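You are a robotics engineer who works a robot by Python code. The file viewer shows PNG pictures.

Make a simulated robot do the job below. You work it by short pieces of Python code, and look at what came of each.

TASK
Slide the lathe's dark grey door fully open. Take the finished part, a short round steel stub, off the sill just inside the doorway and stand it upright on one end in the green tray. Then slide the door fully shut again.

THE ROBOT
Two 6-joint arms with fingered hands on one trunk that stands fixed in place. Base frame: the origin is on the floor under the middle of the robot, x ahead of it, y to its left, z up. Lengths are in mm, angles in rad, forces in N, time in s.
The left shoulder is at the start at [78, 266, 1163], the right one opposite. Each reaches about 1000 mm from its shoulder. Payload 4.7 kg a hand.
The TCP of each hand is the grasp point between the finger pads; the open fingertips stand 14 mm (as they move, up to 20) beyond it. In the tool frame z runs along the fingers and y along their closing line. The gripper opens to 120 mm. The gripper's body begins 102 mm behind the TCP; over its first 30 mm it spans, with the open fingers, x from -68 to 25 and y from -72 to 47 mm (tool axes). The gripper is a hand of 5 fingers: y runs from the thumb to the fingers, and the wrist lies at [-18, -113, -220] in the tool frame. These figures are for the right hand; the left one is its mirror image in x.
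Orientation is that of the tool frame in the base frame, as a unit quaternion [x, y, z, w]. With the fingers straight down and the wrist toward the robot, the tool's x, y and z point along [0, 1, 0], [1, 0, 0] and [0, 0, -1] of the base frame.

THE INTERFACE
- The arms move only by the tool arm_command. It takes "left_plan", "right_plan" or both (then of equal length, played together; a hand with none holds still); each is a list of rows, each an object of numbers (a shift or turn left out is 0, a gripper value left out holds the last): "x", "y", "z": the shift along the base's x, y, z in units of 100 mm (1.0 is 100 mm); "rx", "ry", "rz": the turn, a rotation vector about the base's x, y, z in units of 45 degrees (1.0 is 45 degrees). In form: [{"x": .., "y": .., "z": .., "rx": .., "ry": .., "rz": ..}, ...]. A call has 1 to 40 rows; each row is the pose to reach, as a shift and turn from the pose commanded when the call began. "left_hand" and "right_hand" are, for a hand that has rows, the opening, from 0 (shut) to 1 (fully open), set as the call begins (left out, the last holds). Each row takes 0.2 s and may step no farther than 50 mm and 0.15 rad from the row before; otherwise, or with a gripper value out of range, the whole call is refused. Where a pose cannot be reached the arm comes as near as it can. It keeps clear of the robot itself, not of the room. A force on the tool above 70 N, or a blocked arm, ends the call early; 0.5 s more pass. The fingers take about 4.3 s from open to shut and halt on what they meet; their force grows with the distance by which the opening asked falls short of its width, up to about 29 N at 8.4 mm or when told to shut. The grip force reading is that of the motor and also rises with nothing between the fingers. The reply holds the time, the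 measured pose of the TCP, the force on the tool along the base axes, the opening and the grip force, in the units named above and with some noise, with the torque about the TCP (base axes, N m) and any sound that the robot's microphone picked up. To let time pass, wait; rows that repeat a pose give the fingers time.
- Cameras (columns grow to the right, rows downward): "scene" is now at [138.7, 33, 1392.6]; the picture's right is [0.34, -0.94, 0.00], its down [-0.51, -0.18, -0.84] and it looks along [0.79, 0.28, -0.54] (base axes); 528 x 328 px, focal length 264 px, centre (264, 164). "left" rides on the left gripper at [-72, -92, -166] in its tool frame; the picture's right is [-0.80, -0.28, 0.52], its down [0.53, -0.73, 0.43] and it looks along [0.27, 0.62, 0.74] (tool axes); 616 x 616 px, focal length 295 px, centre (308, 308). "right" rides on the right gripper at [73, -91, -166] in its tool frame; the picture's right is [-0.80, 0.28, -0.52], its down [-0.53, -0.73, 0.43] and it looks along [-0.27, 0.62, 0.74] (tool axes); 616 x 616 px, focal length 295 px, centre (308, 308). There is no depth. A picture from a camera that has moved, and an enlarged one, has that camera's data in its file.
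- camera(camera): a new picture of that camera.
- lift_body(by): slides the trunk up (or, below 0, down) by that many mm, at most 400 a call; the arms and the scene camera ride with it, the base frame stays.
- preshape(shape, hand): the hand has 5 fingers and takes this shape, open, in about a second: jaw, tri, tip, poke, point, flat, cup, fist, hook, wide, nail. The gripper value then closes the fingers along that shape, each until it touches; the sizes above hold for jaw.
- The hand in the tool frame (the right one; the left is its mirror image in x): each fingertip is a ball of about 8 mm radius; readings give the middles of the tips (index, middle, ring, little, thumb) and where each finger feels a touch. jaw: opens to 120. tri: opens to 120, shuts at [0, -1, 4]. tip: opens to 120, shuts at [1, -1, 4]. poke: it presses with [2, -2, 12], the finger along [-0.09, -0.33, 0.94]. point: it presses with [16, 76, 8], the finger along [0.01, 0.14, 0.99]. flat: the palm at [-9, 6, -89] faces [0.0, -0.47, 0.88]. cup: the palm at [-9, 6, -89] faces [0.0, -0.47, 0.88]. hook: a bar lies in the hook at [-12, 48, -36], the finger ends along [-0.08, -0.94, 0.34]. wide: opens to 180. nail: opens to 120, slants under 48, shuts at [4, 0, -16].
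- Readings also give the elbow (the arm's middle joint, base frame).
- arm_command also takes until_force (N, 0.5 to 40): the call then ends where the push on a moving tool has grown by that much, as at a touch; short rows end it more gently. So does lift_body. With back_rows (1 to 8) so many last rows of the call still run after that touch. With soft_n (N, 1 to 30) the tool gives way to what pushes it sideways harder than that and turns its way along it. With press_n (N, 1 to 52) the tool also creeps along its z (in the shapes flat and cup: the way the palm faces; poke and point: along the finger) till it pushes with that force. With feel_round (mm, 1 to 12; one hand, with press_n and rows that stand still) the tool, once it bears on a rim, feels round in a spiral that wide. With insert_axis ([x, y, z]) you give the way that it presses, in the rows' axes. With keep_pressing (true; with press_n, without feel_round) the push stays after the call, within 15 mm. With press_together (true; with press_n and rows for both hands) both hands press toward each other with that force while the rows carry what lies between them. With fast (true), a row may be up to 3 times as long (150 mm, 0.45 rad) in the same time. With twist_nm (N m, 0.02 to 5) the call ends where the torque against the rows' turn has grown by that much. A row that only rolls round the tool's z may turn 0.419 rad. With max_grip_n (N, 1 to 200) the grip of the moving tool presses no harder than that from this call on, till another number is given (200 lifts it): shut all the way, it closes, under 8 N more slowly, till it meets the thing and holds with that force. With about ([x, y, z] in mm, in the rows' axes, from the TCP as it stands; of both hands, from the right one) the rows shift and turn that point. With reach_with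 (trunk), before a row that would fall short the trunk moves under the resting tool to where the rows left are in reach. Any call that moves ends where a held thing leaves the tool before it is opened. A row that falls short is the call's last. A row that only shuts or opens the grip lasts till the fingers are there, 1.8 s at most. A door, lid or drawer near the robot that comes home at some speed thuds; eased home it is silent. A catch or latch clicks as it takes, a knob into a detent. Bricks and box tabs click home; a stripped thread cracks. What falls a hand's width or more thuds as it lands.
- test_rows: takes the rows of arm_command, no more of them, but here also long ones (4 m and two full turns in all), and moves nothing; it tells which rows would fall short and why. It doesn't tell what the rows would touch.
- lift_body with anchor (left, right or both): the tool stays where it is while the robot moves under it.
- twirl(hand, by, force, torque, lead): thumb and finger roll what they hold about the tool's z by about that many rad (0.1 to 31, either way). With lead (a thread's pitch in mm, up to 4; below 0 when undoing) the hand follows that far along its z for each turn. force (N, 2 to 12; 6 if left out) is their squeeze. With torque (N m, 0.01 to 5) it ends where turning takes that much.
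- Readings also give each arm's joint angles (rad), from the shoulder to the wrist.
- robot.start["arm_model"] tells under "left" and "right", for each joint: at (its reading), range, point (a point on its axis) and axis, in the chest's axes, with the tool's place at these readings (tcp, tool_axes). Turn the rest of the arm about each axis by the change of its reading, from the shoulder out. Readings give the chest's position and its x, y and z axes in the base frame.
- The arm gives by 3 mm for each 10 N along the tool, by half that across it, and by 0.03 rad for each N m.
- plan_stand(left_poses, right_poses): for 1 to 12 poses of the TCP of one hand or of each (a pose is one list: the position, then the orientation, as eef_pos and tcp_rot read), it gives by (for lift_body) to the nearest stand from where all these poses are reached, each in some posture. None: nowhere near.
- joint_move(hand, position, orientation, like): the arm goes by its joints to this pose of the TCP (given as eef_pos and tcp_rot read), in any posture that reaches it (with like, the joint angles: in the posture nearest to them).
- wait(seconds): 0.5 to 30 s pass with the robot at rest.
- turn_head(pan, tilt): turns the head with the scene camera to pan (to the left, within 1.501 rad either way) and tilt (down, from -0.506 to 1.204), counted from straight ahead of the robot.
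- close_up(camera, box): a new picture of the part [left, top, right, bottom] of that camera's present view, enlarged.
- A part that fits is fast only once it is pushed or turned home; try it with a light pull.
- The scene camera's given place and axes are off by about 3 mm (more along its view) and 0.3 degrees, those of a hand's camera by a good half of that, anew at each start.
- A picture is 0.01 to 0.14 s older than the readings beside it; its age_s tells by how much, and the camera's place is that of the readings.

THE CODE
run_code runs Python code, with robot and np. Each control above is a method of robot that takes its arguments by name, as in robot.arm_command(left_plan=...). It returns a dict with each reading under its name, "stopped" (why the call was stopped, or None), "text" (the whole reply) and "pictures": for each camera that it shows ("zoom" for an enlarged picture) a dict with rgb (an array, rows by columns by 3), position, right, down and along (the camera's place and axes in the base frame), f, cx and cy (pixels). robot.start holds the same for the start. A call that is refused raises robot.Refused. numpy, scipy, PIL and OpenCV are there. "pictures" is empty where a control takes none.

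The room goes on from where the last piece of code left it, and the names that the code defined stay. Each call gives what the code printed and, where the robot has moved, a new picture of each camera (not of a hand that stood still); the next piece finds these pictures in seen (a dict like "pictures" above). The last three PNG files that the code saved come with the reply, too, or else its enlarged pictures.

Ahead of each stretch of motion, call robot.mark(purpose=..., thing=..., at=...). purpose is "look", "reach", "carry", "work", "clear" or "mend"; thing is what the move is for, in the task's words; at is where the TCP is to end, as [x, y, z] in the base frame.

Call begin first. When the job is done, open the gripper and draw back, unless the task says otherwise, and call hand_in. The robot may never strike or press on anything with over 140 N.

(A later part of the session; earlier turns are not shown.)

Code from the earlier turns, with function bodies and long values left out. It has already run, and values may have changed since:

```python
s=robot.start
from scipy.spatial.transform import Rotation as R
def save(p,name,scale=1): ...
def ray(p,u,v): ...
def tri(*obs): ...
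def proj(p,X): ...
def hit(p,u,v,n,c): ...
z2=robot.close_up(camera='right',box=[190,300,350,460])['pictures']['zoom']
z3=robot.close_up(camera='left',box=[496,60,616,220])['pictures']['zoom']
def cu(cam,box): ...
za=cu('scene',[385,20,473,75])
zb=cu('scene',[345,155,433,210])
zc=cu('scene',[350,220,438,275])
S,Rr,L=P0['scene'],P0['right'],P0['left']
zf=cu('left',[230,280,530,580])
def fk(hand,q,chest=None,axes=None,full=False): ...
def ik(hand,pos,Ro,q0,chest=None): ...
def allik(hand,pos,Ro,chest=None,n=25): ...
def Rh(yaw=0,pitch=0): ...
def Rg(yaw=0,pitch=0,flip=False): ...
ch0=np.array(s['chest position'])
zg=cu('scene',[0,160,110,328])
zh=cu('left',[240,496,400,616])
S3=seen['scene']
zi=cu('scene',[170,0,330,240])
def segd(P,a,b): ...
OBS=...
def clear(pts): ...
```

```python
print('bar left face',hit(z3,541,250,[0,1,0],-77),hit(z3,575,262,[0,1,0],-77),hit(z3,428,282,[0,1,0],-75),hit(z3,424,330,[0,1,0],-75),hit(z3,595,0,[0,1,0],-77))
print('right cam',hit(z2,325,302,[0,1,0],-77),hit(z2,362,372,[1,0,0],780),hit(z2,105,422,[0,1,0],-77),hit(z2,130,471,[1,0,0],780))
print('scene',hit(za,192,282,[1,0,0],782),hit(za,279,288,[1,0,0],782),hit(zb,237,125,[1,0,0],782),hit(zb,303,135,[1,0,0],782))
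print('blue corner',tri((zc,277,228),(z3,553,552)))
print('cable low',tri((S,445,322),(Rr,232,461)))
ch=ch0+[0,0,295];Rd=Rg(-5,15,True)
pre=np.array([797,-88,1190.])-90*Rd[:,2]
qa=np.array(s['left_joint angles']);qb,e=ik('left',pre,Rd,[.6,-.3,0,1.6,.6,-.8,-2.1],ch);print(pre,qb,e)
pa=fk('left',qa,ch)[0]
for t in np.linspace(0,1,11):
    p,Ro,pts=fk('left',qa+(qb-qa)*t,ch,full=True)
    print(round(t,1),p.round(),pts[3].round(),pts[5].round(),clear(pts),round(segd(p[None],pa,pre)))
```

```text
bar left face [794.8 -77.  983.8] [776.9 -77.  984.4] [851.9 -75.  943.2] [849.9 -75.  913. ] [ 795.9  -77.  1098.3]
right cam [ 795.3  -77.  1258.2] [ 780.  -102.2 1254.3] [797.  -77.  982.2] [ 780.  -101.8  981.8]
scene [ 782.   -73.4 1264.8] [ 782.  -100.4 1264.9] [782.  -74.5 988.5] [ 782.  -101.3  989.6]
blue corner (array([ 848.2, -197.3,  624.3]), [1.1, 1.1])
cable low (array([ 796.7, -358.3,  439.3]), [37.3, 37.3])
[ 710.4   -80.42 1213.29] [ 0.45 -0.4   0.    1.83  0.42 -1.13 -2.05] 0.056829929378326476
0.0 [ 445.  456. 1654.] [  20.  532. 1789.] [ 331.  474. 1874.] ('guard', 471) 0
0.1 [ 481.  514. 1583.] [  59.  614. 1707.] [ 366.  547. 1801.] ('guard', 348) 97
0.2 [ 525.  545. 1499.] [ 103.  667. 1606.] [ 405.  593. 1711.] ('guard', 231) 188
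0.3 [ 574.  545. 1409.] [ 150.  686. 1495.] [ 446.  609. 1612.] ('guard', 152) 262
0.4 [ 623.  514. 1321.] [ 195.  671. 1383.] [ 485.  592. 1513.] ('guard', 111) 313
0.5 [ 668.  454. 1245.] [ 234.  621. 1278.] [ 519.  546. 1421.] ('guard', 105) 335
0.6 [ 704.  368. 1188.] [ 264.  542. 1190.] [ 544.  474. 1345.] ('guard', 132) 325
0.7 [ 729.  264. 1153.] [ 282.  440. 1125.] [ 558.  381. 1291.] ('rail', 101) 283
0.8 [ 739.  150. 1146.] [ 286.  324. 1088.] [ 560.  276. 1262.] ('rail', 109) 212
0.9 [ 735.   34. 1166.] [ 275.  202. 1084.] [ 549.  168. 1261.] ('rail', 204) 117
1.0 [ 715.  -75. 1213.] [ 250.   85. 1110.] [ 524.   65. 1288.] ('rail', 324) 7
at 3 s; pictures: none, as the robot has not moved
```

```python
from scipy.spatial.transform import Slerp
from scipy.interpolate import CubicSpline, PchipInterpolator
def pose(r,h='left'): return np.array(r[h+'_eef_pos'],float),R.from_quat(r[h+'_tcp_rot']).as_matrix()
def quat(Ro): return [float(v) for v in R.from_matrix(Ro).as_quat()]
def mkrows(p0,R0,path):
    out=[]
    for p,Ro in path:
        d=(np.array(p)-p0)/100;w=R.from_matrix(Ro@R0.T).as_rotvec()/(np.pi/4)
        out.append(dict(x=float(d[0]),y=float(d[1]),z=float(d[2]),rx=float(w[0]),ry=float(w[1]),rz=float(w[2])))
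    return out
def smooth(way,step=40,ang=0.12,ease=True):
    P=np.array([w[0] for w in way],float);Rs=R.from_matrix([w[1] for w in way])
    c=[max(np.linalg.norm(P[i+1]-P[i])/step,(Rs[i+1]*Rs[i].inv()).magnitude()/ang,1e-3) for i in range(len(P)-1)]
    T=np.r_[0,np.cumsum(c)];sp=PchipInterpolator(T,P);sl=Slerp(T,Rs)
    tt=np.linspace(0,T[-1],600);pp=sp(tt);rr=sl(np.clip(tt,0,T[-1]))
    ds=np.maximum(np.linalg.norm(np.diff(pp,axis=0),axis=1)/step,(rr[1:]*rr[:-1].inv()).magnitude()/ang);Sx=np.r_[0,np.cumsum(ds)]
    n=int(np.ceil(Sx[-1]))+(2 if ease else 0)
    w=np.ones(n)
    if ease and n>=4: w[0]=.45;w[1]=.85;w[-2]=.65;w[-1]=.3
    u=np.cumsum(w)/w.sum()*Sx[-1];t=np.clip(np.interp(u,Sx,tt),0,T[-1])
    return [(sp(x),sl(x).as_matrix()) for x in t]
def check(path,q,chest,h='left',every=1):
    for i,(p,Ro) in enumerate(path):
        q,e=ik(h,p,Ro,q,chest);pts=fk(h,q,chest,full=True)[2]
        if i%every==0 or i==len(path)-1 or e>.003: print(i,p.round(),q,round(e,3),'elb',pts[3].round(),'wr',pts[5].round(),clear(pts))
    return q
def brief(r,h='left'):
    print('t',r['time_s'],'stopped:',r['stopped'])
    for k in ('eef_pos','tcp_rot','contact_force','ft_torque','grip_width','gripper_force','joint angles','elbow'): print(' ',k,r.get(h+'_'+k))
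    print('  chest',r['chest position'])
    for l in r['text'].split('\n'):
        if not any(l.startswith(a) for a in ('time_s','right_','trunk','chest','head','left_eef','left_tcp','left_contact_force:','left_ft','left_grip','left_shape','left_joint','left_elbow')): print('  >',l)
robot.mark(purpose='reach',thing="handle of the lathe's dark grey door",at=[797,-88,1190])
r=robot.turn_head(pan=0.2,tilt=0.72)
r=robot.lift_body(by=290);brief(r)
ch=np.array(r['chest position'])
qm=np.array([0.58,1.35,0,1.95,1.55,-1.2,-0.9])
qa=np.array(r['left_joint angles']);pa=fk('left',qa,ch)[0];pm,Rm=fk('left',qm,ch)
for t in np.linspace(0,1,6):
    p,Ro,pts=fk('left',qa+(qm-qa)*t,ch,full=True);print(round(t,1),p.round(),pts[3].round(),pts[5].round(),clear(pts),round(segd(p[None],pa,pm)))
Rd=Rg(-6,15,True)
path=smooth([(pm,Rm),([660,60,1235],Rg(-16,20,True)),([720,-74,1208],Rg(-13,15,True))])
check(path,qm,ch)
```

```text
t 8.4 stopped: None
  eef_pos [452.5, 460.3, 1645.8]
  tcp_rot [0.707, 0.707, -0.001, 0.0]
  contact_force [0.1, -0.3, 0.4]
  ft_torque [-0.01, -0.03, 0.0]
  grip_width 119.7
  gripper_force 0.0
  joint angles [0.372, 2.47, 0.0, 1.784, 2.361, -1.126, 0.267]
  elbow [21.2, 535.1, 1784.2]
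  chest [5.3, 2.8, 1450.8]
  > left_fingertips: [[-6.4, 68.4, 4.6], [12.7, 68.1, 4.4], [33.6, 69.6, 0.2], [51.3, 66.6, -22.4], [0.7, -68.7, 2.6]]
0.0 [ 447.  458. 1647.] [  22.  534. 1782.] [ 333.  475. 1867.] ('guard', 465) 0
0.2 [ 466.  498. 1597.] [  47.  600. 1720.] [ 351.  524. 1815.] ('guard', 374) 43
0.4 [ 497.  521. 1543.] [  82.  649. 1647.] [ 375.  553. 1757.] ('guard', 286) 66
0.6 [ 537.  522. 1492.] [ 125.  677. 1568.] [ 404.  564. 1698.] ('guard', 213) 66
0.8 [ 583.  503. 1448.] [ 175.  683. 1488.] [ 435.  556. 1640.] ('guard', 161) 44
1.0 [ 630.  463. 1415.] [ 227.  667. 1411.] [ 466.  530. 1589.] ('guard', 123) 0
0 [ 630.  448. 1406.] [ 0.57  1.32  0.    1.99  1.52 -1.19 -0.89] 0.0 elb [ 230.  665. 1400.] wr [ 464.  519. 1577.] ('guard', 119)
1 [ 631.  420. 1389.] [ 0.55  1.26  0.    2.05  1.45 -1.18 -0.88] 0.0 elb [ 240.  657. 1374.] wr [ 462.  497. 1554.] ('guard', 113)
2 [ 631.  386. 1369.] [ 0.54  1.16  0.    2.11  1.37 -1.19 -0.88] 0.0 elb [ 254.  642. 1339.] wr [ 460.  471. 1528.] ('guard', 107)
3 [ 633.  352. 1351.] [ 0.54  1.05  0.    2.17  1.29 -1.21 -0.9 ] 0.0 elb [ 269.  619. 1300.] wr [ 459.  445. 1502.] ('guard', 108)
4 [ 634.  317. 1333.] [ 0.53  0.93  0.    2.21  1.21 -1.25 -0.94] 0.0 elb [ 285.  590. 1259.] wr [ 460.  419. 1477.] ('guard', 118)
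5 [ 636.  282. 1316.] [ 0.52  0.8   0.    2.23  1.13 -1.29 -1.01] 0.0 elb [ 297.  552. 1219.] wr [ 461.  393. 1453.] ('guard', 135)
6 [ 639.  247. 1300.] [ 0.51  0.66  0.    2.25  1.06 -1.33 -1.1 ] 0.0 elb [ 306.  509. 1181.] wr [ 464.  366. 1430.] ('rail', 131)
7 [ 642.  211. 1285.] [ 0.5   0.53  0.    2.24  1.   -1.36 -1.2 ] 0.0 elb [ 310.  461. 1148.] wr [ 468.  339. 1407.] ('rail', 116)
8 [ 646.  175. 1271.] [ 0.49  0.39  0.    2.23  0.94 -1.39 -1.33] 0.0 elb [ 309.  410. 1120.] wr [ 473.  312. 1386.] ('rail', 106)
9 [ 650.  138. 1258.] [ 0.47  0.26  0.    2.2   0.9  -1.4  -1.47] 0.0 elb [ 304.  360. 1100.] wr [ 480.  284. 1366.] ('rail', 103)
10 [ 654.  101. 1246.] [ 0.46  0.15  0.    2.16  0.86 -1.4  -1.61] 0.0 elb [ 297.  311. 1086.] wr [ 488.  256. 1347.] ('rail', 114)
11 [ 659.   64. 1236.] [ 0.45  0.04  0.    2.11  0.84 -1.4  -1.75] 0.0 elb [ 289.  267. 1079.] wr [ 497.  227. 1329.] ('rail', 143)
12 [ 668.   27. 1227.] [ 0.44 -0.09  0.    2.06  0.74 -1.38 -1.86] 0.0 elb [ 278.  214. 1077.] wr [ 503.  190. 1315.] ('rail', 190)
13 [ 684.   -8. 1219.] [ 0.44 -0.19  0.    1.99  0.66 -1.33 -1.95] 0.0 elb [ 272.  170. 1082.] wr [ 514.  153. 1302.] ('rail', 233)
14 [ 702.  -42. 1213.] [ 0.46 -0.27  0.    1.9   0.6  -1.26 -2.02] 0.0 elb [ 270.  138. 1091.] wr [ 528.  117. 1292.] ('rail', 266)
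15 [ 714.  -64. 1209.] [ 0.48 -0.31  0.    1.83  0.57 -1.2  -2.06] 0.0 elb [ 270.  120. 1098.] wr [ 538.   94. 1285.] ('rail', 285)
16 [ 720.  -74. 1208.] [ 0.48 -0.33  0.    1.8   0.55 -1.17 -2.08] 0.0 elb [ 271.  113. 1101.] wr [ 543.   83. 1282.] ('rail', 292)
at 8 s; pictures: scene, right, left
```

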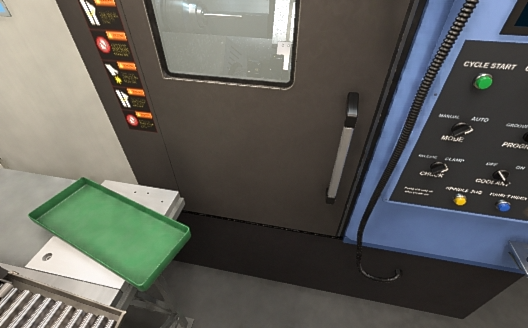

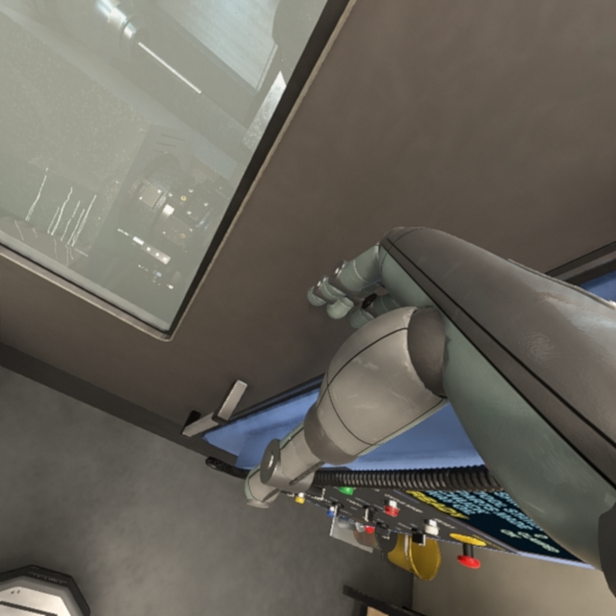

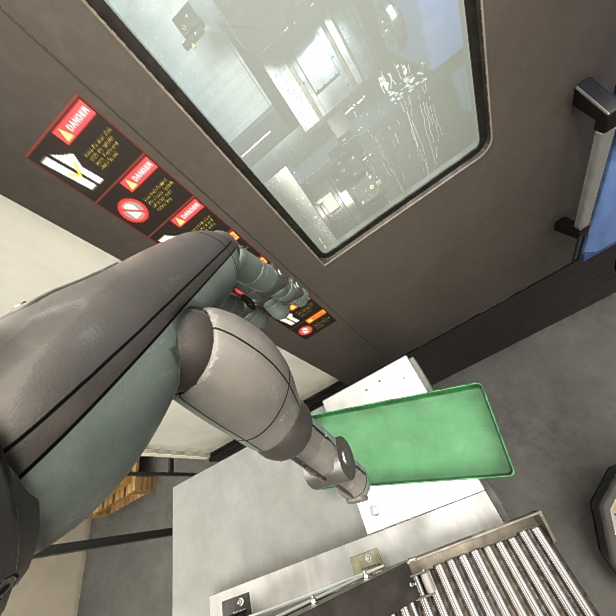

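```python
S4,L4,R4=seen['scene'],seen['left'],seen['right']
robot.mark(purpose='reach',thing="handle of the lathe's dark grey door",at=[797,-88,1190])
r=robot.joint_move(hand='left',position=[float(v) for v in pm+[5,3,-2]],orientation=quat(Rm),like=[float(v) for v in qm]);brief(r)
q=np.array(r['left_joint angles'])
if r['stopped'] is None and np.abs(q-qm).max()<0.25 and r['chest position'][2]>1435:
    p0,R0=pose(r)
    path=smooth([(p0,R0),([660,60,1250],Rg(-16,20,True)),([725,-76,1208],Rg(-12,15,True))],step=45,ang=0.135)
    rows=mkrows(p0,R0,path)
    t=robot.test_rows(left_plan=rows);print(t['text'])
```

```text
t 13.7 stopped: None
  eef_pos [635.0, 466.6, 1412.6]
  tcp_rot [0.92, 0.142, 0.36, -0.056]
  contact_force [-0.2, -0.5, -0.2]
  ft_torque [0.05, -0.02, 0.03]
  grip_width 119.7
  gripper_force 0.0
  joint angles [0.586, 1.347, 0.0, 1.948, 1.548, -1.206, -0.897]
  elbow [227.2, 665.8, 1412.0]
  chest [5.1, 4.0, 1451.3]
  > left_fingertips: [[-6.4, 68.4, 4.6], [12.7, 68.1, 4.4], [33.6, 69.6, 0.2], [51.3, 66.6, -22.4], [0.7, -68.7, 2.6]]
left hand would fall short: row 13, 14, 15, 16 (row 13: the arm would meet the robot's body; short by 13.0 mm and 0.017 rad; the last pose is in reach with the trunk moved by -200.0 mm; with reach_with the robot looks for a place from which the rows are in reach)
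left fingertips at the last pose, as now bent (base frame): [[713.0, -143.0, 1201.0], [719.0, -144.0, 1220.0], [719.0, -146.0, 1240.0], [703.0, -140.0, 1263.0], [743.0, -9.0, 1208.0]]
at 14 s; pictures: scene, left
```

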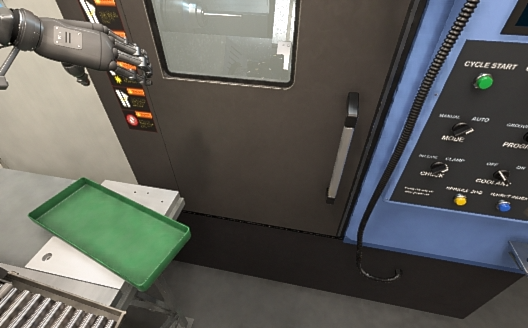

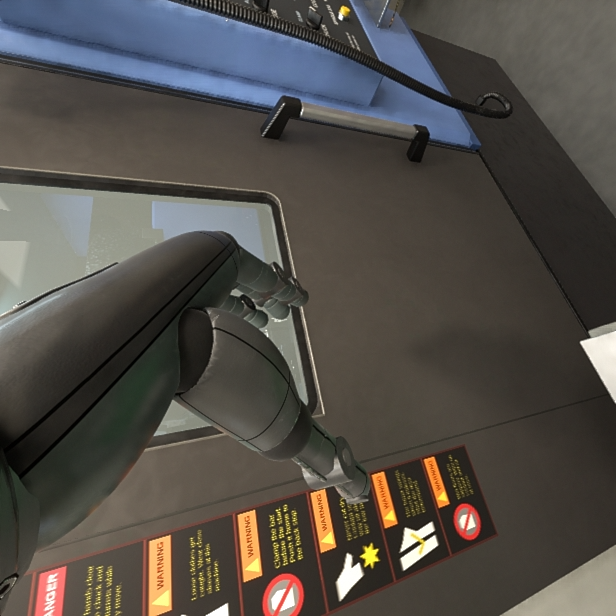

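```python
L5=seen['left']
for yaw,pitch,z in ((-6,15,1190),(-12,15,1190),(-18,15,1190),(-25,15,1190),(-6,25,1200),(-12,25,1200),(-18,25,1200),(-12,20,1200),(-15,20,1200)):
    G=np.array([795,-88,z]);Ro=Rg(yaw,pitch,True)
    path=smooth([(p0,R0),([740,100,1250],Rg(-20,20,True)),(G,Ro)],step=45,ang=0.135)
    t=robot.test_rows(left_plan=mkrows(p0,R0,path))
    print(yaw,pitch,ik('left',G,Ro,[.6,-.3,0,1.6,.6,-.8,-2.1],ch)[0],t['text'].split('\n')[0][:150])
```

```text
-6 15 [ 0.61 -0.3   0.    1.53  0.47 -0.92 -2.02] left hand would fall short: row 14, 15, 16 (row 14: the arm would meet the robot's body; short by 13.0 mm and 0.017 rad; the last pose is in reach wit
-12 15 [ 0.63 -0.24  0.    1.5   0.63 -0.97 -2.09] left hand would fall short: row 15, 16 (row 15: the arm would meet the robot's body; short by 16.0 mm and 0.017 rad; the last pose is in reach with th
-18 15 [ 0.66 -0.18  0.    1.46  0.78 -1.02 -2.17] every row is in reach
-25 15 [ 0.7  -0.12  0.    1.4   0.95 -1.08 -2.26] every row is in reach
-6 25 [ 0.7  -0.27  0.    1.53  0.4  -1.09 -1.79] left hand would fall short: row 15, 16 (row 15: the arm would meet the robot's body; short by 25.0 mm and 0.035 rad; the last pose is in reach with th
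-12 25 [ 0.72 -0.21  0.    1.5   0.55 -1.13 -1.87] every row is in reach
-18 25 [ 0.75 -0.16  0.    1.46  0.7  -1.17 -1.94] every row is in reach
-12 20 [ 0.68 -0.23  0.    1.51  0.58 -1.06 -1.96] left hand would fall short: row 15, 16 (row 15: the arm would meet the robot's body; short by 4.0 mm and 0.0 rad; the last pose is in reach with the t
-15 20 [ 0.69 -0.2   0.    1.49  0.65 -1.08 -2.  ] every row is in reach
at 14 s; pictures: scene
```

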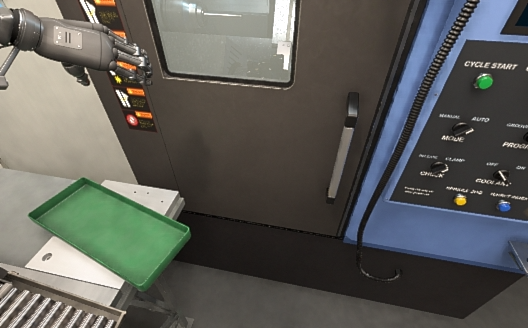

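```python
print(proj(L5,[787,-88,1260]),proj(L5,[787,-88,985]))
G=np.array([795,-90,1188.]);Rd=Rg(-18,20,True)
path=smooth([(p0,R0),([690,110,1255],Rg(-24,22,True)),([745,-40,1208],Rg(-26,20,True)),(G,Rd)],step=42,ang=0.135)
check(path,q,ch,every=2)
rows=mkrows(p0,R0,path)
t=robot.test_rows(left_plan=rows);print(t['text'])
if t['text'].startswith('every row'):
    r=robot.arm_command(left_plan=rows,left_hand=0.75);brief(r)
```

```text
[303.24 109.15] [412.59 132.05]
0 [ 635.  451. 1404.] [ 0.57  1.31  0.    1.96  1.53 -1.19 -0.92] 0.0 elb [ 234.  663. 1396.] wr [ 470.  523. 1575.] ('guard', 118)
2 [ 639.  387. 1372.] [ 0.55  1.16  0.    2.07  1.43 -1.17 -0.97] 0.0 elb [ 257.  640. 1338.] wr [ 471.  481. 1528.] ('guard', 108)
4 [ 648.  316. 1339.] [ 0.55  0.94  0.    2.12  1.33 -1.21 -1.09] 0.0 elb [ 289.  590. 1265.] wr [ 482.  435. 1480.] ('guard', 120)
6 [ 660.  245. 1308.] [ 0.55  0.7   0.    2.11  1.25 -1.27 -1.28] 0.0 elb [ 315.  518. 1197.] wr [ 501.  388. 1434.] ('rail', 144)
8 [ 675.  174. 1279.] [ 0.55  0.47  0.    2.05  1.2  -1.31 -1.54] 0.0 elb [ 329.  436. 1148.] wr [ 527.  339. 1390.] ('rail', 127)
10 [ 692.  102. 1252.] [ 0.56  0.27  0.    1.94  1.16 -1.35 -1.8 ] 0.0 elb [ 335.  355. 1120.] wr [ 558.  287. 1351.] ('rail', 129)
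12 [ 713.   30. 1230.] [ 0.58  0.07  0.    1.84  1.01 -1.36 -1.92] 0.0 elb [ 339.  271. 1111.] wr [ 580.  218. 1326.] ('rail', 164)
14 [ 744.  -38. 1209.] [ 0.63 -0.07  0.    1.66  0.92 -1.29 -2.05] 0.0 elb [ 345.  210. 1121.] wr [ 613.  152. 1301.] ('rail', 218)
16 [ 786.  -83. 1191.] [ 0.68 -0.17  0.    1.49  0.75 -1.12 -2.07] 0.0 elb [ 350.  164. 1136.] wr [ 634.   90. 1283.] ('trayB', 265)
17 [ 795.  -90. 1188.] [ 0.7  -0.18  0.    1.45  0.73 -1.08 -2.07] 0.0 elb [ 353.  158. 1140.] wr [ 639.   80. 1280.] ('trayB', 271)
every row is in reach
left fingertips at the last pose, as now bent (base frame): [[776.0, -155.0, 1180.0], [783.0, -158.0, 1199.0], [785.0, -159.0, 1219.0], [771.0, -153.0, 1244.0], [819.0, -26.0, 1188.0]]
t 18.7 stopped: None
  eef_pos [795.6, -91.3, 1188.2]
  tcp_rot [0.81, -0.129, 0.565, 0.089]
  contact_force [0.0, 0.8, 0.9]
  ft_torque [-0.01, 0.02, 0.0]
  grip_width 90.1
  gripper_force 0.2
  joint angles [0.691, -0.187, 0.0, 1.471, 0.719, -1.093, -2.059]
  elbow [352.2, 152.9, 1139.8]
  chest [6.7, -0.2, 1451.3]
  > left_fingertips: [[-7.6, 53.3, 5.0], [12.0, 53.3, 5.0], [33.1, 53.9, -0.5], [50.2, 51.7, -14.4], [0.3, -54.6, 4.5]]
  > left joints allow a turn about the tool's z of: [0.698, -0.349]
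at 19 s; pictures: scene, left
```

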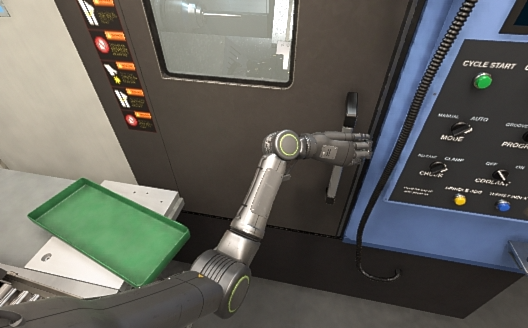

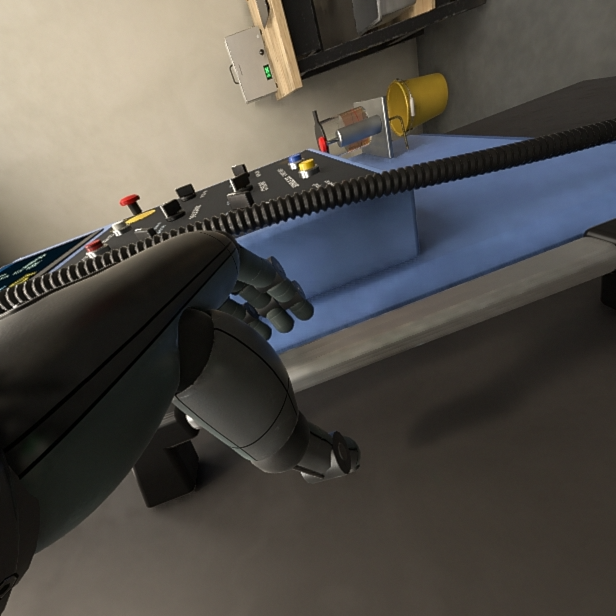

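```python
L6=seen['left'];print(proj(L6,[787,-88,1188]),proj(L6,[787,-88,1050]))
robot.mark(purpose='reach',thing="handle of the lathe's dark grey door",at=[797,-90,1188])
r=robot.arm_command(left_plan=[dict(x=0.015,y=0.01)]*2,left_hand=0.0);brief(r)
```

```text
[312.03 366.42] [511.06 290.73]
t 20.5 stopped: None
  eef_pos [795.8, -92.0, 1187.2]
  tcp_rot [0.81, -0.129, 0.565, 0.089]
  contact_force [0.0, 0.6, -0.7]
  ft_torque [-0.04, 0.0, -0.01]
  grip_width 41.5
  gripper_force 0.1
  joint angles [0.693, -0.185, 0.0, 1.468, 0.723, -1.091, -2.061]
  elbow [349.3, 155.9, 1142.5]
  chest [6.6, -0.3, 1451.3]
  > left_fingertips: [[-6.4, 24.9, 5.2], [13.0, 27.2, 5.1], [32.1, 28.1, 0.1], [51.5, 26.7, -14.7], [0.4, -33.2, 3.5]]
  > left joints allow a turn about the tool's z of: [0.698, -0.349]
at 21 s; pictures: scene, left
```

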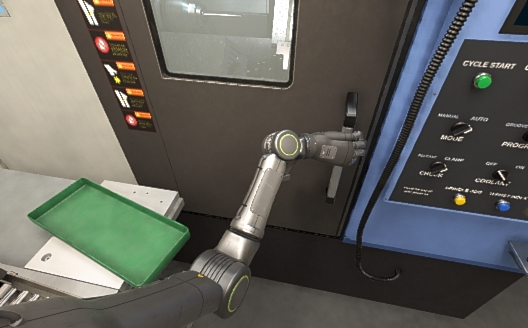

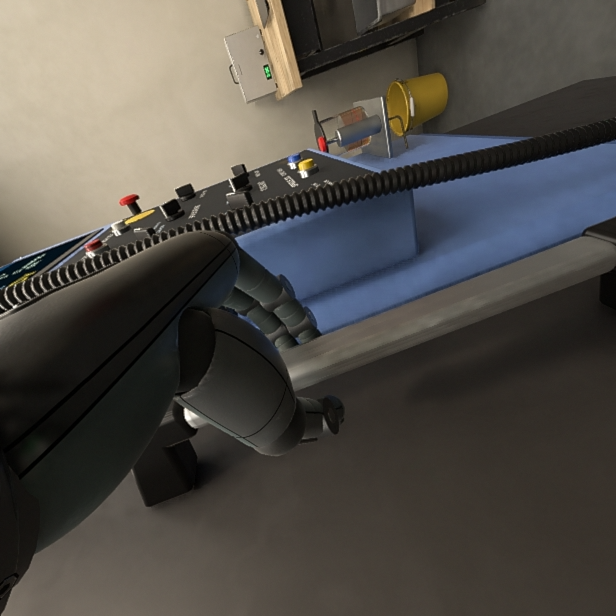

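```python
r=robot.wait(seconds=1.0);brief(r)
```

```text
t 22.2 stopped: None
  eef_pos [800.9, -89.8, 1185.4]
  tcp_rot [0.81, -0.129, 0.565, 0.089]
  contact_force [7.5, 2.0, 1.3]
  ft_torque [-0.01, 0.06, -0.16]
  grip_width 11.9
  gripper_force 29.1
  joint angles [0.696, -0.18, 0.0, 1.461, 0.726, -1.087, -2.065]
  elbow [351.9, 156.4, 1140.1]
  chest [9.9, 0.8, 1450.0]
  > left_mean force: [2.07, 0.06, 0.41]
  > left_fingertips: [[-6.5, 15.0, 5.2], [12.7, 7.0, 2.5], [33.1, 6.7, 0.8], [51.1, 15.1, -14.8], [0.5, -13.8, 2.2]]
  > left_touch: [[-8.3, 12.0, 0.7], [11.7, 12.1, -6.4], -, [50.8, 11.3, -20.6], [-0.5, -14.4, -11.1]]
at 22 s; pictures: scene, left
```

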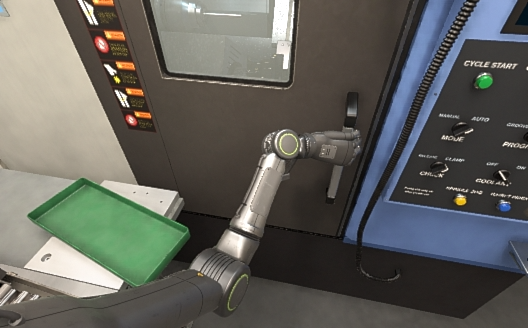

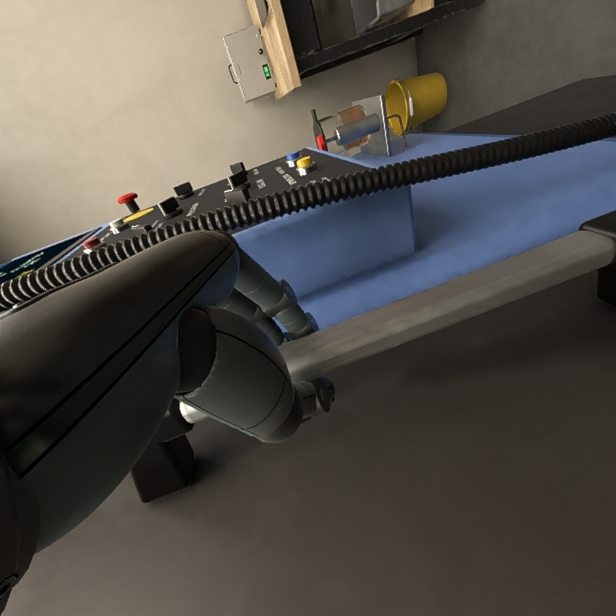

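```python
robot.mark(purpose='work',thing="lathe's dark grey door",at=[799,520,1187])
rows=[dict(x=0.02*min(1,(i+1)/3),y=0.05*(i+1)) for i in range(10)]
r=robot.arm_command(left_plan=rows,until_force=40);brief(r)
```

```text
t 24.9 stopped: None
  eef_pos [803.5, -43.9, 1187.1]
  tcp_rot [0.809, -0.134, 0.566, 0.084]
  contact_force [9.4, -9.9, -0.2]
  ft_torque [0.39, -0.05, -0.1]
  grip_width 9.8
  gripper_force 29.2
  joint angles [0.677, -0.091, 0.0, 1.511, 0.805, -1.127, -2.056]
  elbow [358.3, 197.3, 1136.1]
  chest [10.1, -1.8, 1450.0]
  > left_fingertips: [[-7.3, 17.5, 4.1], [12.5, 6.0, 4.2], [32.3, 6.2, 0.1], [50.7, 16.2, -13.8], [-1.2, -11.1, 1.3]]
  > left_touch: [[-8.1, 14.3, 0.3], [11.6, 14.6, -7.6], [32.2, 15.5, -14.7], [52.0, 14.5, -22.0], [-1.7, -10.2, -11.5]]
  > left joints allow a turn about the tool's z of: [1.222, -0.873]
at 25 s; pictures: scene, left
```

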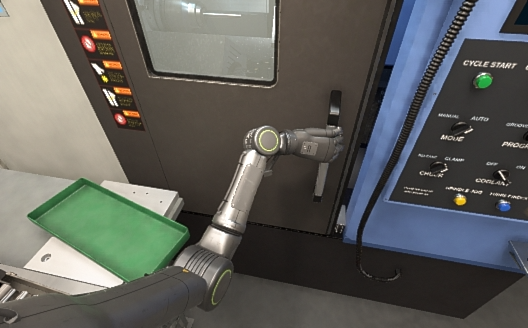

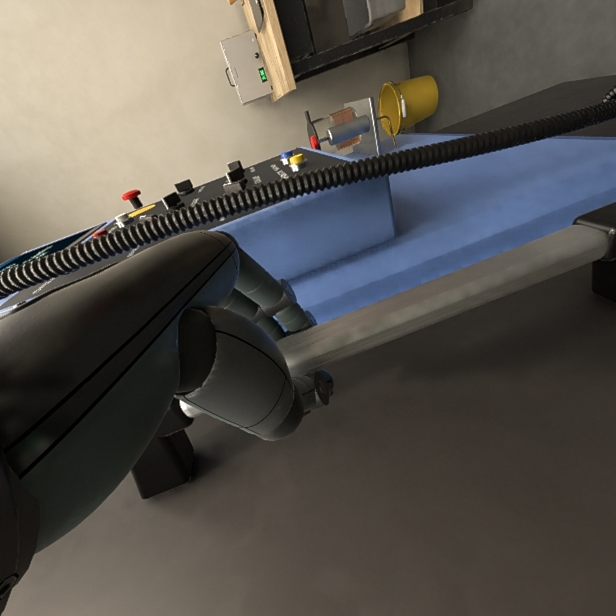

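```python
p0,R0=pose(r)
path=smooth([(p0,R0),(p0+[3,340,0],R.from_euler('z',8,degrees=True).as_matrix()@R0)],step=12)
rows=mkrows(p0,R0,path);print(len(rows))
check(path,np.array(r['left_joint angles']),np.array(r['chest position']),every=6)
t=robot.test_rows(left_plan=rows);print(t['text'])
if t['text'].startswith('every row'):
    r=robot.arm_command(left_plan=rows);brief(r)
```

```text
31
0 [ 804.  -39. 1187.] [ 0.68 -0.08  0.    1.5   0.82 -1.12 -2.06] 0.0 elb [ 364.  197. 1132.] wr [ 648.  130. 1282.] ('trayB', 233)
6 [ 804.   29. 1187.] [ 0.64  0.05  0.    1.56  0.91 -1.14 -2.03] 0.0 elb [ 362.  251. 1124.] wr [ 644.  194. 1282.] ('trayB', 189)
12 [ 805.   99. 1187.] [ 0.61  0.18  0.    1.59  1.02 -1.12 -2.02] 0.0 elb [ 357.  311. 1124.] wr [ 639.  259. 1282.] ('trayB', 155)
18 [ 805.  169. 1187.] [ 0.58  0.32  0.    1.59  1.15 -1.09 -2.03] 0.0 elb [ 348.  370. 1131.] wr [ 636.  324. 1282.] ('rail', 138)
24 [ 806.  239. 1187.] [ 0.55  0.45  0.    1.56  1.29 -1.05 -2.07] 0.0 elb [ 336.  425. 1145.] wr [ 632.  388. 1282.] ('rail', 130)
30 [ 806.  296. 1187.] [ 0.53  0.56  0.    1.51  1.41 -1.02 -2.13] 0.0 elb [ 325.  466. 1161.] wr [ 629.  442. 1282.] ('rail', 129)
every row is in reach
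left fingertips at the last pose, as now bent (base frame): [[801.0, 283.0, 1180.0], [809.0, 292.0, 1199.0], [811.0, 293.0, 1219.0], [803.0, 284.0, 1241.0], [804.0, 311.0, 1187.0]]
t 31.8 stopped: None
  eef_pos [804.4, 297.3, 1187.5]
  tcp_rot [0.814, -0.077, 0.574, 0.045]
  contact_force [10.0, -11.5, -0.5]
  ft_torque [0.37, 0.01, -0.07]
  grip_width 9.9
  gripper_force 28.6
  joint angles [0.525, 0.557, 0.0, 1.538, 1.408, -1.012, -2.117]
  elbow [317.3, 470.7, 1162.0]
  chest [9.1, -0.9, 1450.2]
  > left_fingertips: [[-6.9, 17.4, 5.1], [12.3, 4.7, 3.1], [32.3, 6.2, 0.1], [52.1, 16.0, -14.4], [-0.8, -9.2, 1.4]]
  > left_touch: [[-7.8, 18.1, -4.7], [11.1, 18.0, -12.2], [32.9, 17.4, -19.0], [52.3, 16.7, -27.0], [-1.9, -9.0, -12.1]]
  > left joints allow a turn about the tool's z of: [1.396, -1.396]
at 32 s; pictures: scene, left
```

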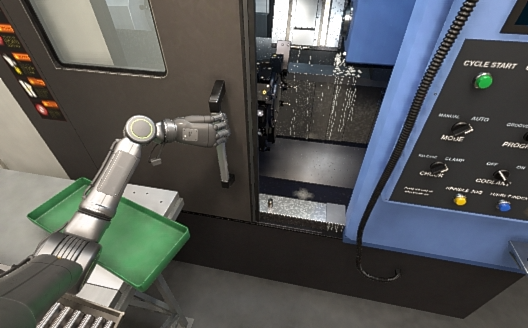

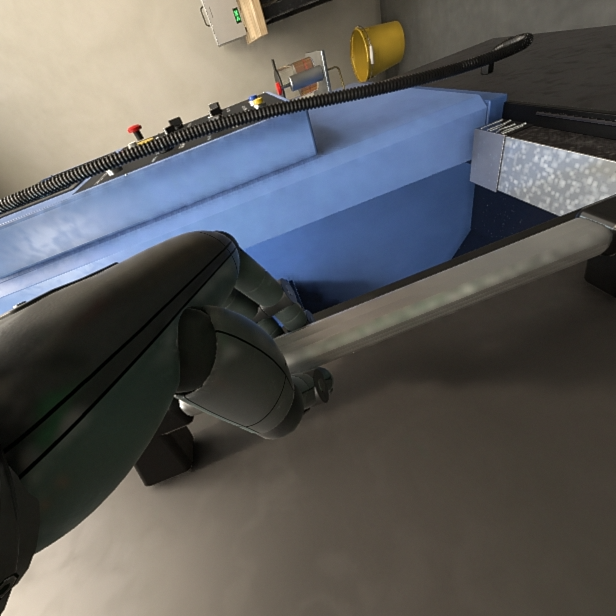

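```python
S7,L7=seen['scene'],seen['left']
p0,R0=pose(r)
path=smooth([(p0,R0),(p0+[2,300,0],R.from_euler('z',6,degrees=True).as_matrix()@R0)],step=10,ease=False)
rows=mkrows(p0,R0,path);print(len(rows))
check(path,np.array(r['left_joint angles']),np.array(r['chest position']),every=6)
t=robot.test_rows(left_plan=rows);print(t['text'])
if t['text'].startswith('every row'):
    r=robot.arm_command(left_plan=rows,until_force=18);brief(r)
```

```text
31
0 [ 804.  307. 1188.] [ 0.52  0.57  0.    1.51  1.44 -1.01 -2.15] 0.0 elb [ 320.  474. 1163.] wr [ 626.  452. 1280.] ('rail', 128)
6 [ 805.  365. 1188.] [ 0.51  0.67  0.    1.43  1.58 -1.   -2.24] 0.0 elb [ 310.  508. 1183.] wr [ 623.  507. 1280.] ('rail', 134)
12 [ 805.  423. 1188.] [ 0.51  0.75  0.    1.33  1.71 -1.   -2.34] 0.0 elb [ 303.  535. 1204.] wr [ 621.  561. 1280.] ('rail', 144)
18 [ 806.  481. 1188.] [ 0.53  0.82  0.    1.2   1.83 -1.04 -2.46] 0.0 elb [ 301.  555. 1225.] wr [ 618.  615. 1280.] ('guard', 137)
24 [ 806.  539. 1188.] [ 0.56  0.87  0.    1.03  1.92 -1.1  -2.59] 0.0 elb [ 306.  568. 1249.] wr [ 616.  670. 1280.] ('guard', 131)
30 [ 806.  597. 1188.] [ 0.64  0.91  0.    0.79  1.99 -1.2  -2.73] 0.0 elb [ 323.  574. 1277.] wr [ 614.  724. 1280.] ('guard', 139)
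every row is in reach
left fingertips at the last pose, as now bent (base frame): [[805.0, 583.0, 1181.0], [810.0, 595.0, 1199.0], [814.0, 594.0, 1219.0], [807.0, 584.0, 1242.0], [805.0, 610.0, 1187.0]]
t 44.5 stopped: None
  eef_pos [807.8, 598.6, 1187.3]
  tcp_rot [0.816, -0.035, 0.576, 0.016]
  contact_force [5.4, -9.5, -0.8]
  ft_torque [0.44, -0.11, 0.1]
  grip_width 10.0
  gripper_force 29.4
  joint angles [0.628, 0.913, 0.0, 0.824, 1.988, -1.185, -2.719]
  elbow [311.2, 577.8, 1273.3]
  chest [8.6, 1.1, 1451.6]
  > left_fingertips: [[-5.6, 17.0, 4.8], [12.3, 4.7, 3.1], [32.2, 5.2, -0.8], [51.4, 14.4, -15.9], [-2.6, -6.9, -0.1]]
  > left_touch: [[-8.1, 20.0, -9.1], [11.4, 20.4, -16.1], [34.3, 19.5, -24.4], [55.4, 18.6, -32.4], [-2.4, -7.5, -12.8]]
  > left joints allow a turn about the tool's z of: [0.873, -1.222]
at 45 s; pictures: scene, left
```

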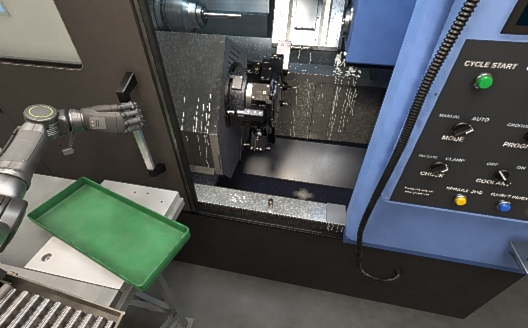

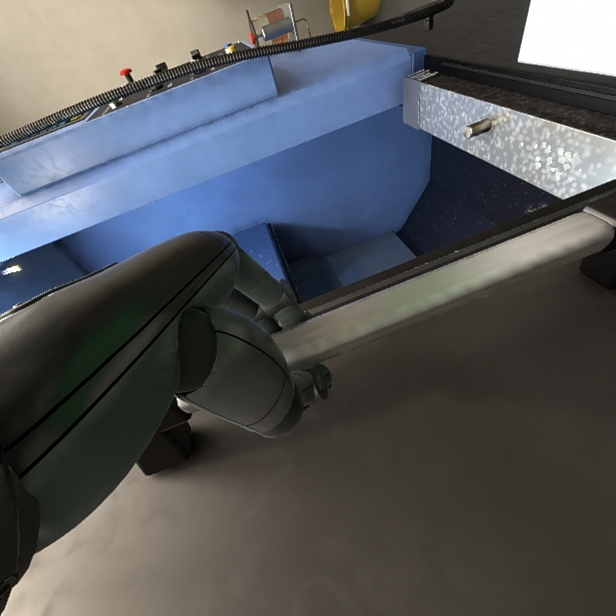

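```python
S8,L8=seen['scene'],seen['left']
pS=cu('scene',[237,182,303,223]); pL=cu('left',[430,78,530,178]); pS2=cu('scene',[170,130,370,254])
p0,R0=pose(r)
bar=np.array([789,p0[1],p0[2]])
def about(p0,R0,c,shift,deg):
    Q=R.from_euler('z',deg,degrees=True).as_matrix();return c+np.array(shift)+Q@(p0-c),Q@R0
path=[about(p0,R0,bar,[0,170*u,0],16*u) for u in np.linspace(0,1,25)[1:]]
rows=mkrows(p0,R0,path)
check(path,np.array(r['left_joint angles']),np.array(r['chest position']),every=4)
t=robot.test_rows(left_plan=rows);print(t['text'])
```

```text
0 [ 808.  606. 1187.] [ 0.65  0.91  0.    0.76  1.99 -1.2  -2.76] 0.0 elb [ 326.  575. 1281.] wr [ 614.  731. 1280.] ('guard', 141)
4 [ 808.  635. 1187.] [ 0.68  0.93  0.    0.67  2.   -1.21 -2.8 ] 0.0 elb [ 331.  577. 1293.] wr [ 608.  751. 1280.] ('guard', 143)
8 [ 808.  664. 1187.] [ 0.72  0.94  0.    0.55  2.   -1.22 -2.85] 0.0 elb [ 340.  577. 1308.] wr [ 603.  771. 1280.] ('guard', 147)
12 [ 808.  694. 1187.] [ 0.81  0.95  0.    0.35  2.   -1.26 -2.94] 0.0 elb [ 359.  573. 1333.] wr [ 598.  790. 1280.] ('guard', 162)
14 [ 808.  708. 1187.] [ 0.86  0.95  0.    0.23  1.98 -1.27 -3.  ] 0.008 elb [ 370.  569. 1349.] wr [ 595.  798. 1280.] ('guard', 173)
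15 [ 807.  715. 1187.] [ 0.86  0.96  0.    0.23  1.98 -1.26 -3.  ] 0.017 elb [ 369.  570. 1351.] wr [ 592.  800. 1281.] ('guard', 171)
16 [ 807.  723. 1187.] [ 0.86  0.96  0.    0.22  1.99 -1.25 -3.  ] 0.026 elb [ 369.  571. 1352.] wr [ 590.  802. 1281.] ('guard', 169)
17 [ 807.  730. 1187.] [ 0.86  0.97  0.    0.22  1.99 -1.24 -3.  ] 0.035 elb [ 368.  573. 1353.] wr [ 588.  805. 1282.] ('guard', 168)
18 [ 807.  737. 1187.] [ 0.86  0.97  0.    0.21  1.99 -1.22 -3.  ] 0.044 elb [ 367.  574. 1354.] wr [ 586.  807. 1282.] ('guard', 166)
19 [ 807.  745. 1187.] [ 0.86  0.97  0.    0.21  1.99 -1.21 -3.  ] 0.054 elb [ 366.  574. 1354.] wr [ 583.  809. 1283.] ('guard', 165)
20 [ 807.  752. 1187.] [ 0.86  0.98  0.    0.21  1.99 -1.2  -3.  ] 0.063 elb [ 365.  575. 1355.] wr [ 581.  811. 1283.] ('guard', 163)
21 [ 807.  759. 1187.] [ 0.86  0.98  0.    0.2   1.99 -1.18 -3.  ] 0.073 elb [ 365.  576. 1356.] wr [ 579.  813. 1284.] ('guard', 162)
22 [ 807.  766. 1187.] [ 0.86  0.98  0.    0.2   2.   -1.17 -3.  ] 0.083 elb [ 364.  577. 1357.] wr [ 577.  815. 1284.] ('guard', 160)
23 [ 807.  774. 1187.] [ 0.86  0.99  0.    0.19  2.   -1.16 -3.  ] 0.093 elb [ 363.  578. 1358.] wr [ 575.  817. 1284.] ('guard', 159)
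left hand would fall short: row 16, 17, 18, 19, 20, 21, 22, 23, 24 (row 16: joint 6 at its end (1 is at the shoulder); short by 6.0 mm and 0.0 rad; no clear posture reaches the last pose from here; it does with the tool turned by [0.175, 0.035, 0.489] rad about the base axes; with reach_with the robot looks for a place from which the rows are in reach)
left fingertips at the last pose, as now bent (base frame): [[809.0, 760.0, 1181.0], [811.0, 772.0, 1199.0], [814.0, 773.0, 1219.0], [810.0, 762.0, 1242.0], [801.0, 783.0, 1187.0]]
at 45 s; pictures: scene, 051_zoom.png, 052_zoom.png, 053_zoom.png
```

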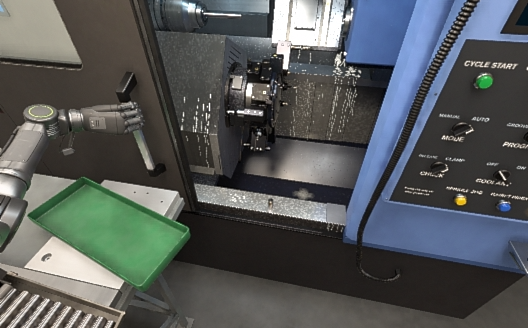

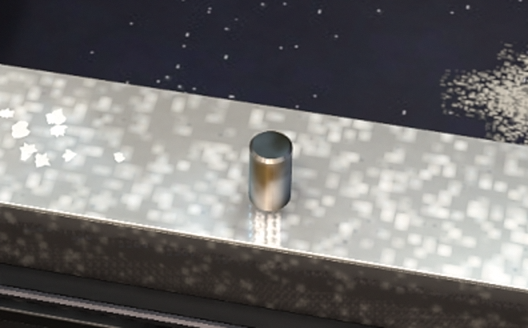

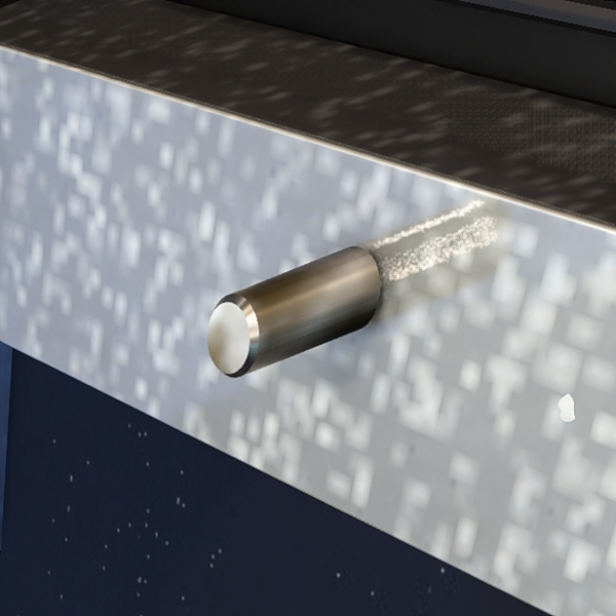

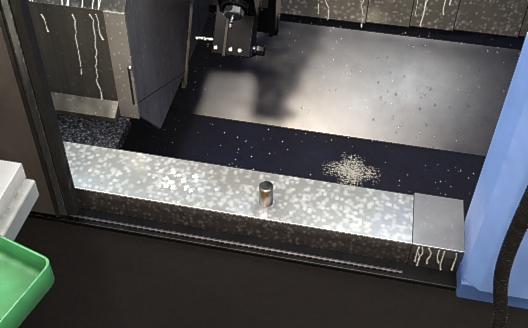

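```python
print('top',tri((pS,271,145),(pL,229,338)),'bottom',tri((pS,270,197),(pL,360,285)))
robot.mark(purpose='work',thing="lathe's dark grey door",at=[808,700,1187])
r=robot.arm_command(left_plan=rows[:14],until_force=16);brief(r)
```

```text
top (array([927.8, 146.2, 740. ]), [0.9, 0.9]) bottom (array([927.5, 145.9, 693.4]), [0.8, 0.8])
t 49.8 stopped: None
  eef_pos [807.7, 700.3, 1188.5]
  tcp_rot [0.817, 0.034, 0.575, -0.028]
  contact_force [4.7, -9.3, 1.5]
  ft_torque [0.33, 0.04, 0.07]
  grip_width 8.9
  gripper_force 28.9
  joint angles [0.784, 0.96, 0.0, 0.403, 2.009, -1.237, -2.908]
  elbow [348.2, 579.5, 1330.5]
  chest [8.2, 0.9, 1451.6]
  > left_fingertips: [[-7.7, 15.2, 4.5], [12.1, 3.0, 2.0], [32.3, 4.5, -0.6], [50.9, 16.0, -14.2], [-1.1, -5.7, 0.0]]
  > left_touch: [[-9.8, 20.7, -11.9], [11.0, 19.8, -19.8], [34.9, 19.8, -27.8], [55.7, 19.9, -35.8], [-3.5, -5.6, -12.2]]
  > left joints allow a turn about the tool's z of: [0.349, -1.047]
at 50 s; pictures: scene, left
```

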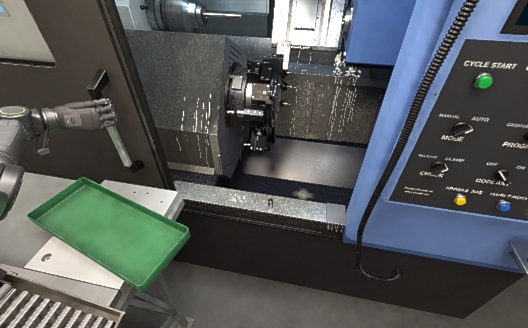

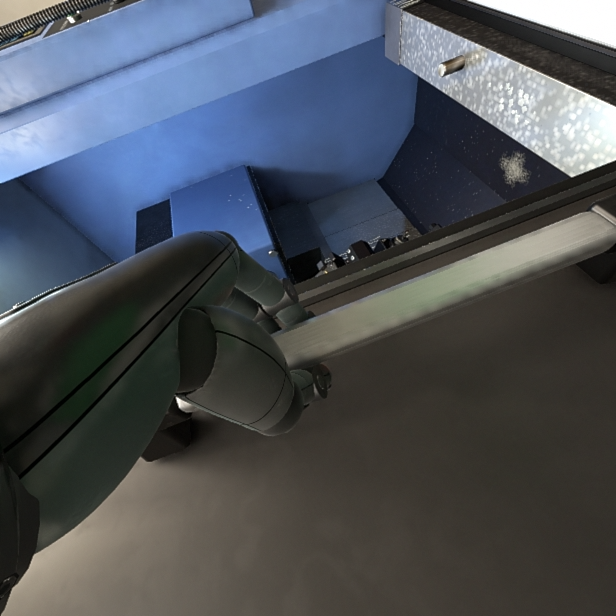

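```python
S9,L9=seen['scene'],seen['left']
p0,R0=pose(r)
bar=p0+R0@np.array([0,6,-20.]);print(bar)
ok=False
for deg in (18,22,26):
    path=[about(p0,R0,bar,[0,100*u,0],deg*u) for u in np.linspace(0,1,21)[1:]]
    rows=mkrows(p0,R0,path)
    t=robot.test_rows(left_plan=rows);print(deg,t['text'])
    if t['text'].startswith('every row'): ok=True;break
check(path,np.array(r['left_joint angles']),np.array(r['chest position']),every=4)
if ok:
    robot.mark(purpose='work',thing="lathe's dark grey door",at=[806,770,1187])
    r=robot.arm_command(left_plan=rows,until_force=16);brief(r)
```

```text
[ 789.47  692.63 1195.2 ]
18 left hand would fall short: row 8, 10, 11, 12, 13, 14, 15, 16, 17, 18, 19, 20 (row 8: joint 6 at its end (1 is at the shoulder); short by 3.0 mm and 0.0 rad; the last pose is in reach with the trunk moved by -50.0 mm; with reach_with the robot looks for a place from which the rows are in reach)
left fingertips at the last pose, as now bent (base frame): [[807.0, 795.0, 1180.0], [807.0, 808.0, 1199.0], [811.0, 808.0, 1219.0], [810.0, 795.0, 1241.0], [797.0, 813.0, 1187.0]]
22 every row is in reach
left fingertips at the last pose, as now bent (base frame): [[807.0, 796.0, 1180.0], [806.0, 809.0, 1199.0], [810.0, 810.0, 1219.0], [810.0, 797.0, 1241.0], [796.0, 814.0, 1187.0]]
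0 [ 808.  706. 1188.] [ 0.86  0.95  0.    0.25  1.99 -1.27 -2.99] 0.0 elb [ 369.  569. 1348.] wr [ 595.  796. 1280.] ('guard', 172)
4 [ 807.  727. 1188.] [ 0.82  0.96  0.    0.31  2.01 -1.19 -2.94] 0.0 elb [ 358.  576. 1340.] wr [ 588.  801. 1280.] ('guard', 159)
8 [ 806.  748. 1188.] [ 0.8   0.97  0.    0.33  2.02 -1.11 -2.91] 0.0 elb [ 351.  580. 1336.] wr [ 582.  805. 1280.] ('guard', 151)
12 [ 805.  770. 1188.] [ 0.79  0.98  0.    0.34  2.02 -1.04 -2.88] 0.0 elb [ 348.  582. 1336.] wr [ 578.  809. 1280.] ('guard', 147)
16 [ 804.  791. 1188.] [ 0.79  0.99  0.    0.32  2.02 -0.98 -2.87] 0.0 elb [ 348.  583. 1338.] wr [ 575.  813. 1280.] ('guard', 146)
19 [ 803.  807. 1188.] [ 0.81  0.99  0.    0.29  2.02 -0.94 -2.88] 0.0 elb [ 351.  583. 1342.] wr [ 573.  816. 1280.] ('guard', 147)
t 52.9 stopped: stopped in row 12 (left hand): the force on the tool changed by as much as was asked; the commanded pose now lies on the row's line, as far along as the tool got
  eef_pos [812.0, 748.5, 1187.8]
  tcp_rot [0.81, 0.113, 0.568, -0.088]
  contact_force [4.4, -13.2, 2.7]
  ft_torque [0.18, 0.07, 0.42]
  grip_width 8.9
  gripper_force 29.3
  joint angles [0.738, 0.974, 0.0, 0.468, 2.007, -1.035, -2.822]
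  elbow [330.4, 587.6, 1321.0]
  chest [7.1, 1.5, 1451.0]
  > left_fingertips: [[-7.9, 15.6, 4.3], [12.2, 1.1, 1.0], [33.2, 3.9, -1.2], [51.3, 16.8, -14.6], [-2.7, 2.3, -1.9]]
  > left_touch: [[-10.6, 24.7, -22.2], -, [38.1, 22.7, -31.4], [57.1, 24.3, -47.0], [-2.9, 0.2, -15.4]]
  > left joints allow a turn about the tool's z of: [0.873, -0.873]
  > stopped in row 12 (left hand): the force on the tool changed by as much as was asked; the commanded pose now lies on the row's line, as far along as the tool got
at 53 s; pictures: scene, left
```

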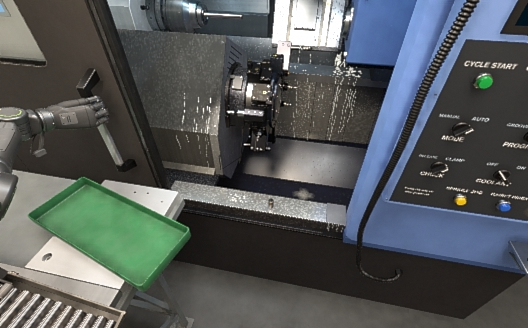

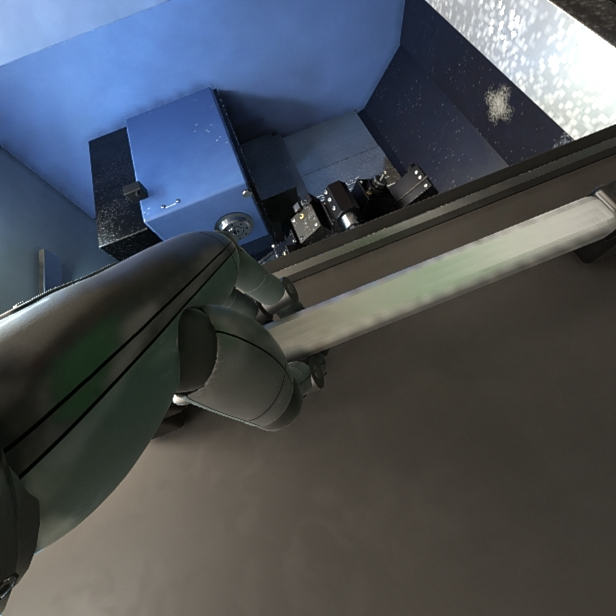

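```python
S10,L10=seen['scene'],seen['left']
h1=cu('scene',[50,55,138,110]);h2=cu('scene',[100,140,210,208])
for y in (715,725,735):print(y,proj(h1,[777.5,y+13.5,1306]),proj(h1,[777.5,y-13.5,1306]),proj(h1,[851,y+12.5,1334]),proj(h1,[851,y-12.5,1334]))
```

```text
715 [179.27 191.55] [225.19 196.21] [253.7   83.28] [294.76  86.94]
725 [162.38 189.83] [208.13 194.48] [237.37  81.83] [278.29  85.47]
735 [145.55 188.12] [191.13 192.75] [221.1   80.38] [261.88  84.01]
at 53 s; pictures: 062_zoom.png, 063_zoom.png
```

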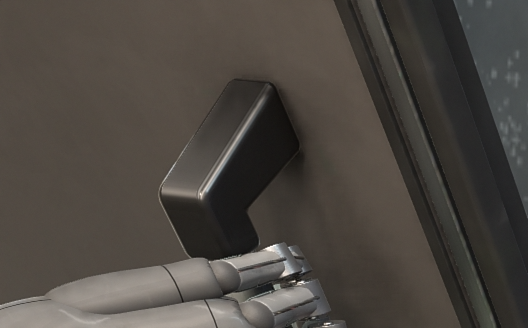

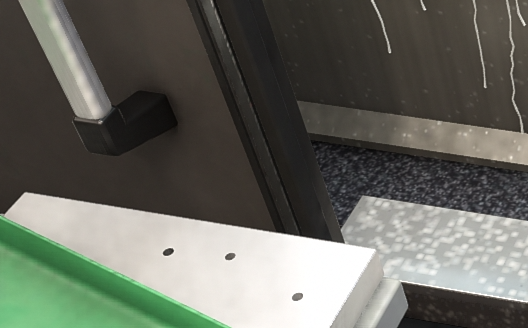

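```python
top=np.array([927.8,146.2,740.])
for p,w in ((pS,43),(pL,82)):
    d=top-p['position'];print('dia',w/p['f']*(d@p['along']))
print('sill front',hit(pL,0,45,[0,0,1],693),hit(pL,615,230,[0,0,1],693),hit(pS,0,205,[0,0,1],693),hit(pS,527,288,[0,0,1],693))
print('sill back',hit(pL,15,347,[0,0,1],693),hit(pL,530,615,[0,0,1],693),hit(pS,0,65,[0,0,1],693))
t1=cu('scene',[190,45,350,165]);t2=cu('left',[270,120,450,300]);t3=cu('scene',[20,160,200,300])
```

```text
dia 24.686732689027856
dia 26.92291556510245
sill front [893.3 -72.3 693. ] [892.4 237.4 693. ] [889.5 300.1 693. ] [891.4  -8.2 693. ]
sill back [999.5 -49.2 693. ] [1001.9  245.7  693. ] [996.7 330.6 693. ]
at 53 s; pictures: 064_zoom.png, 065_zoom.png, 066_zoom.png
```

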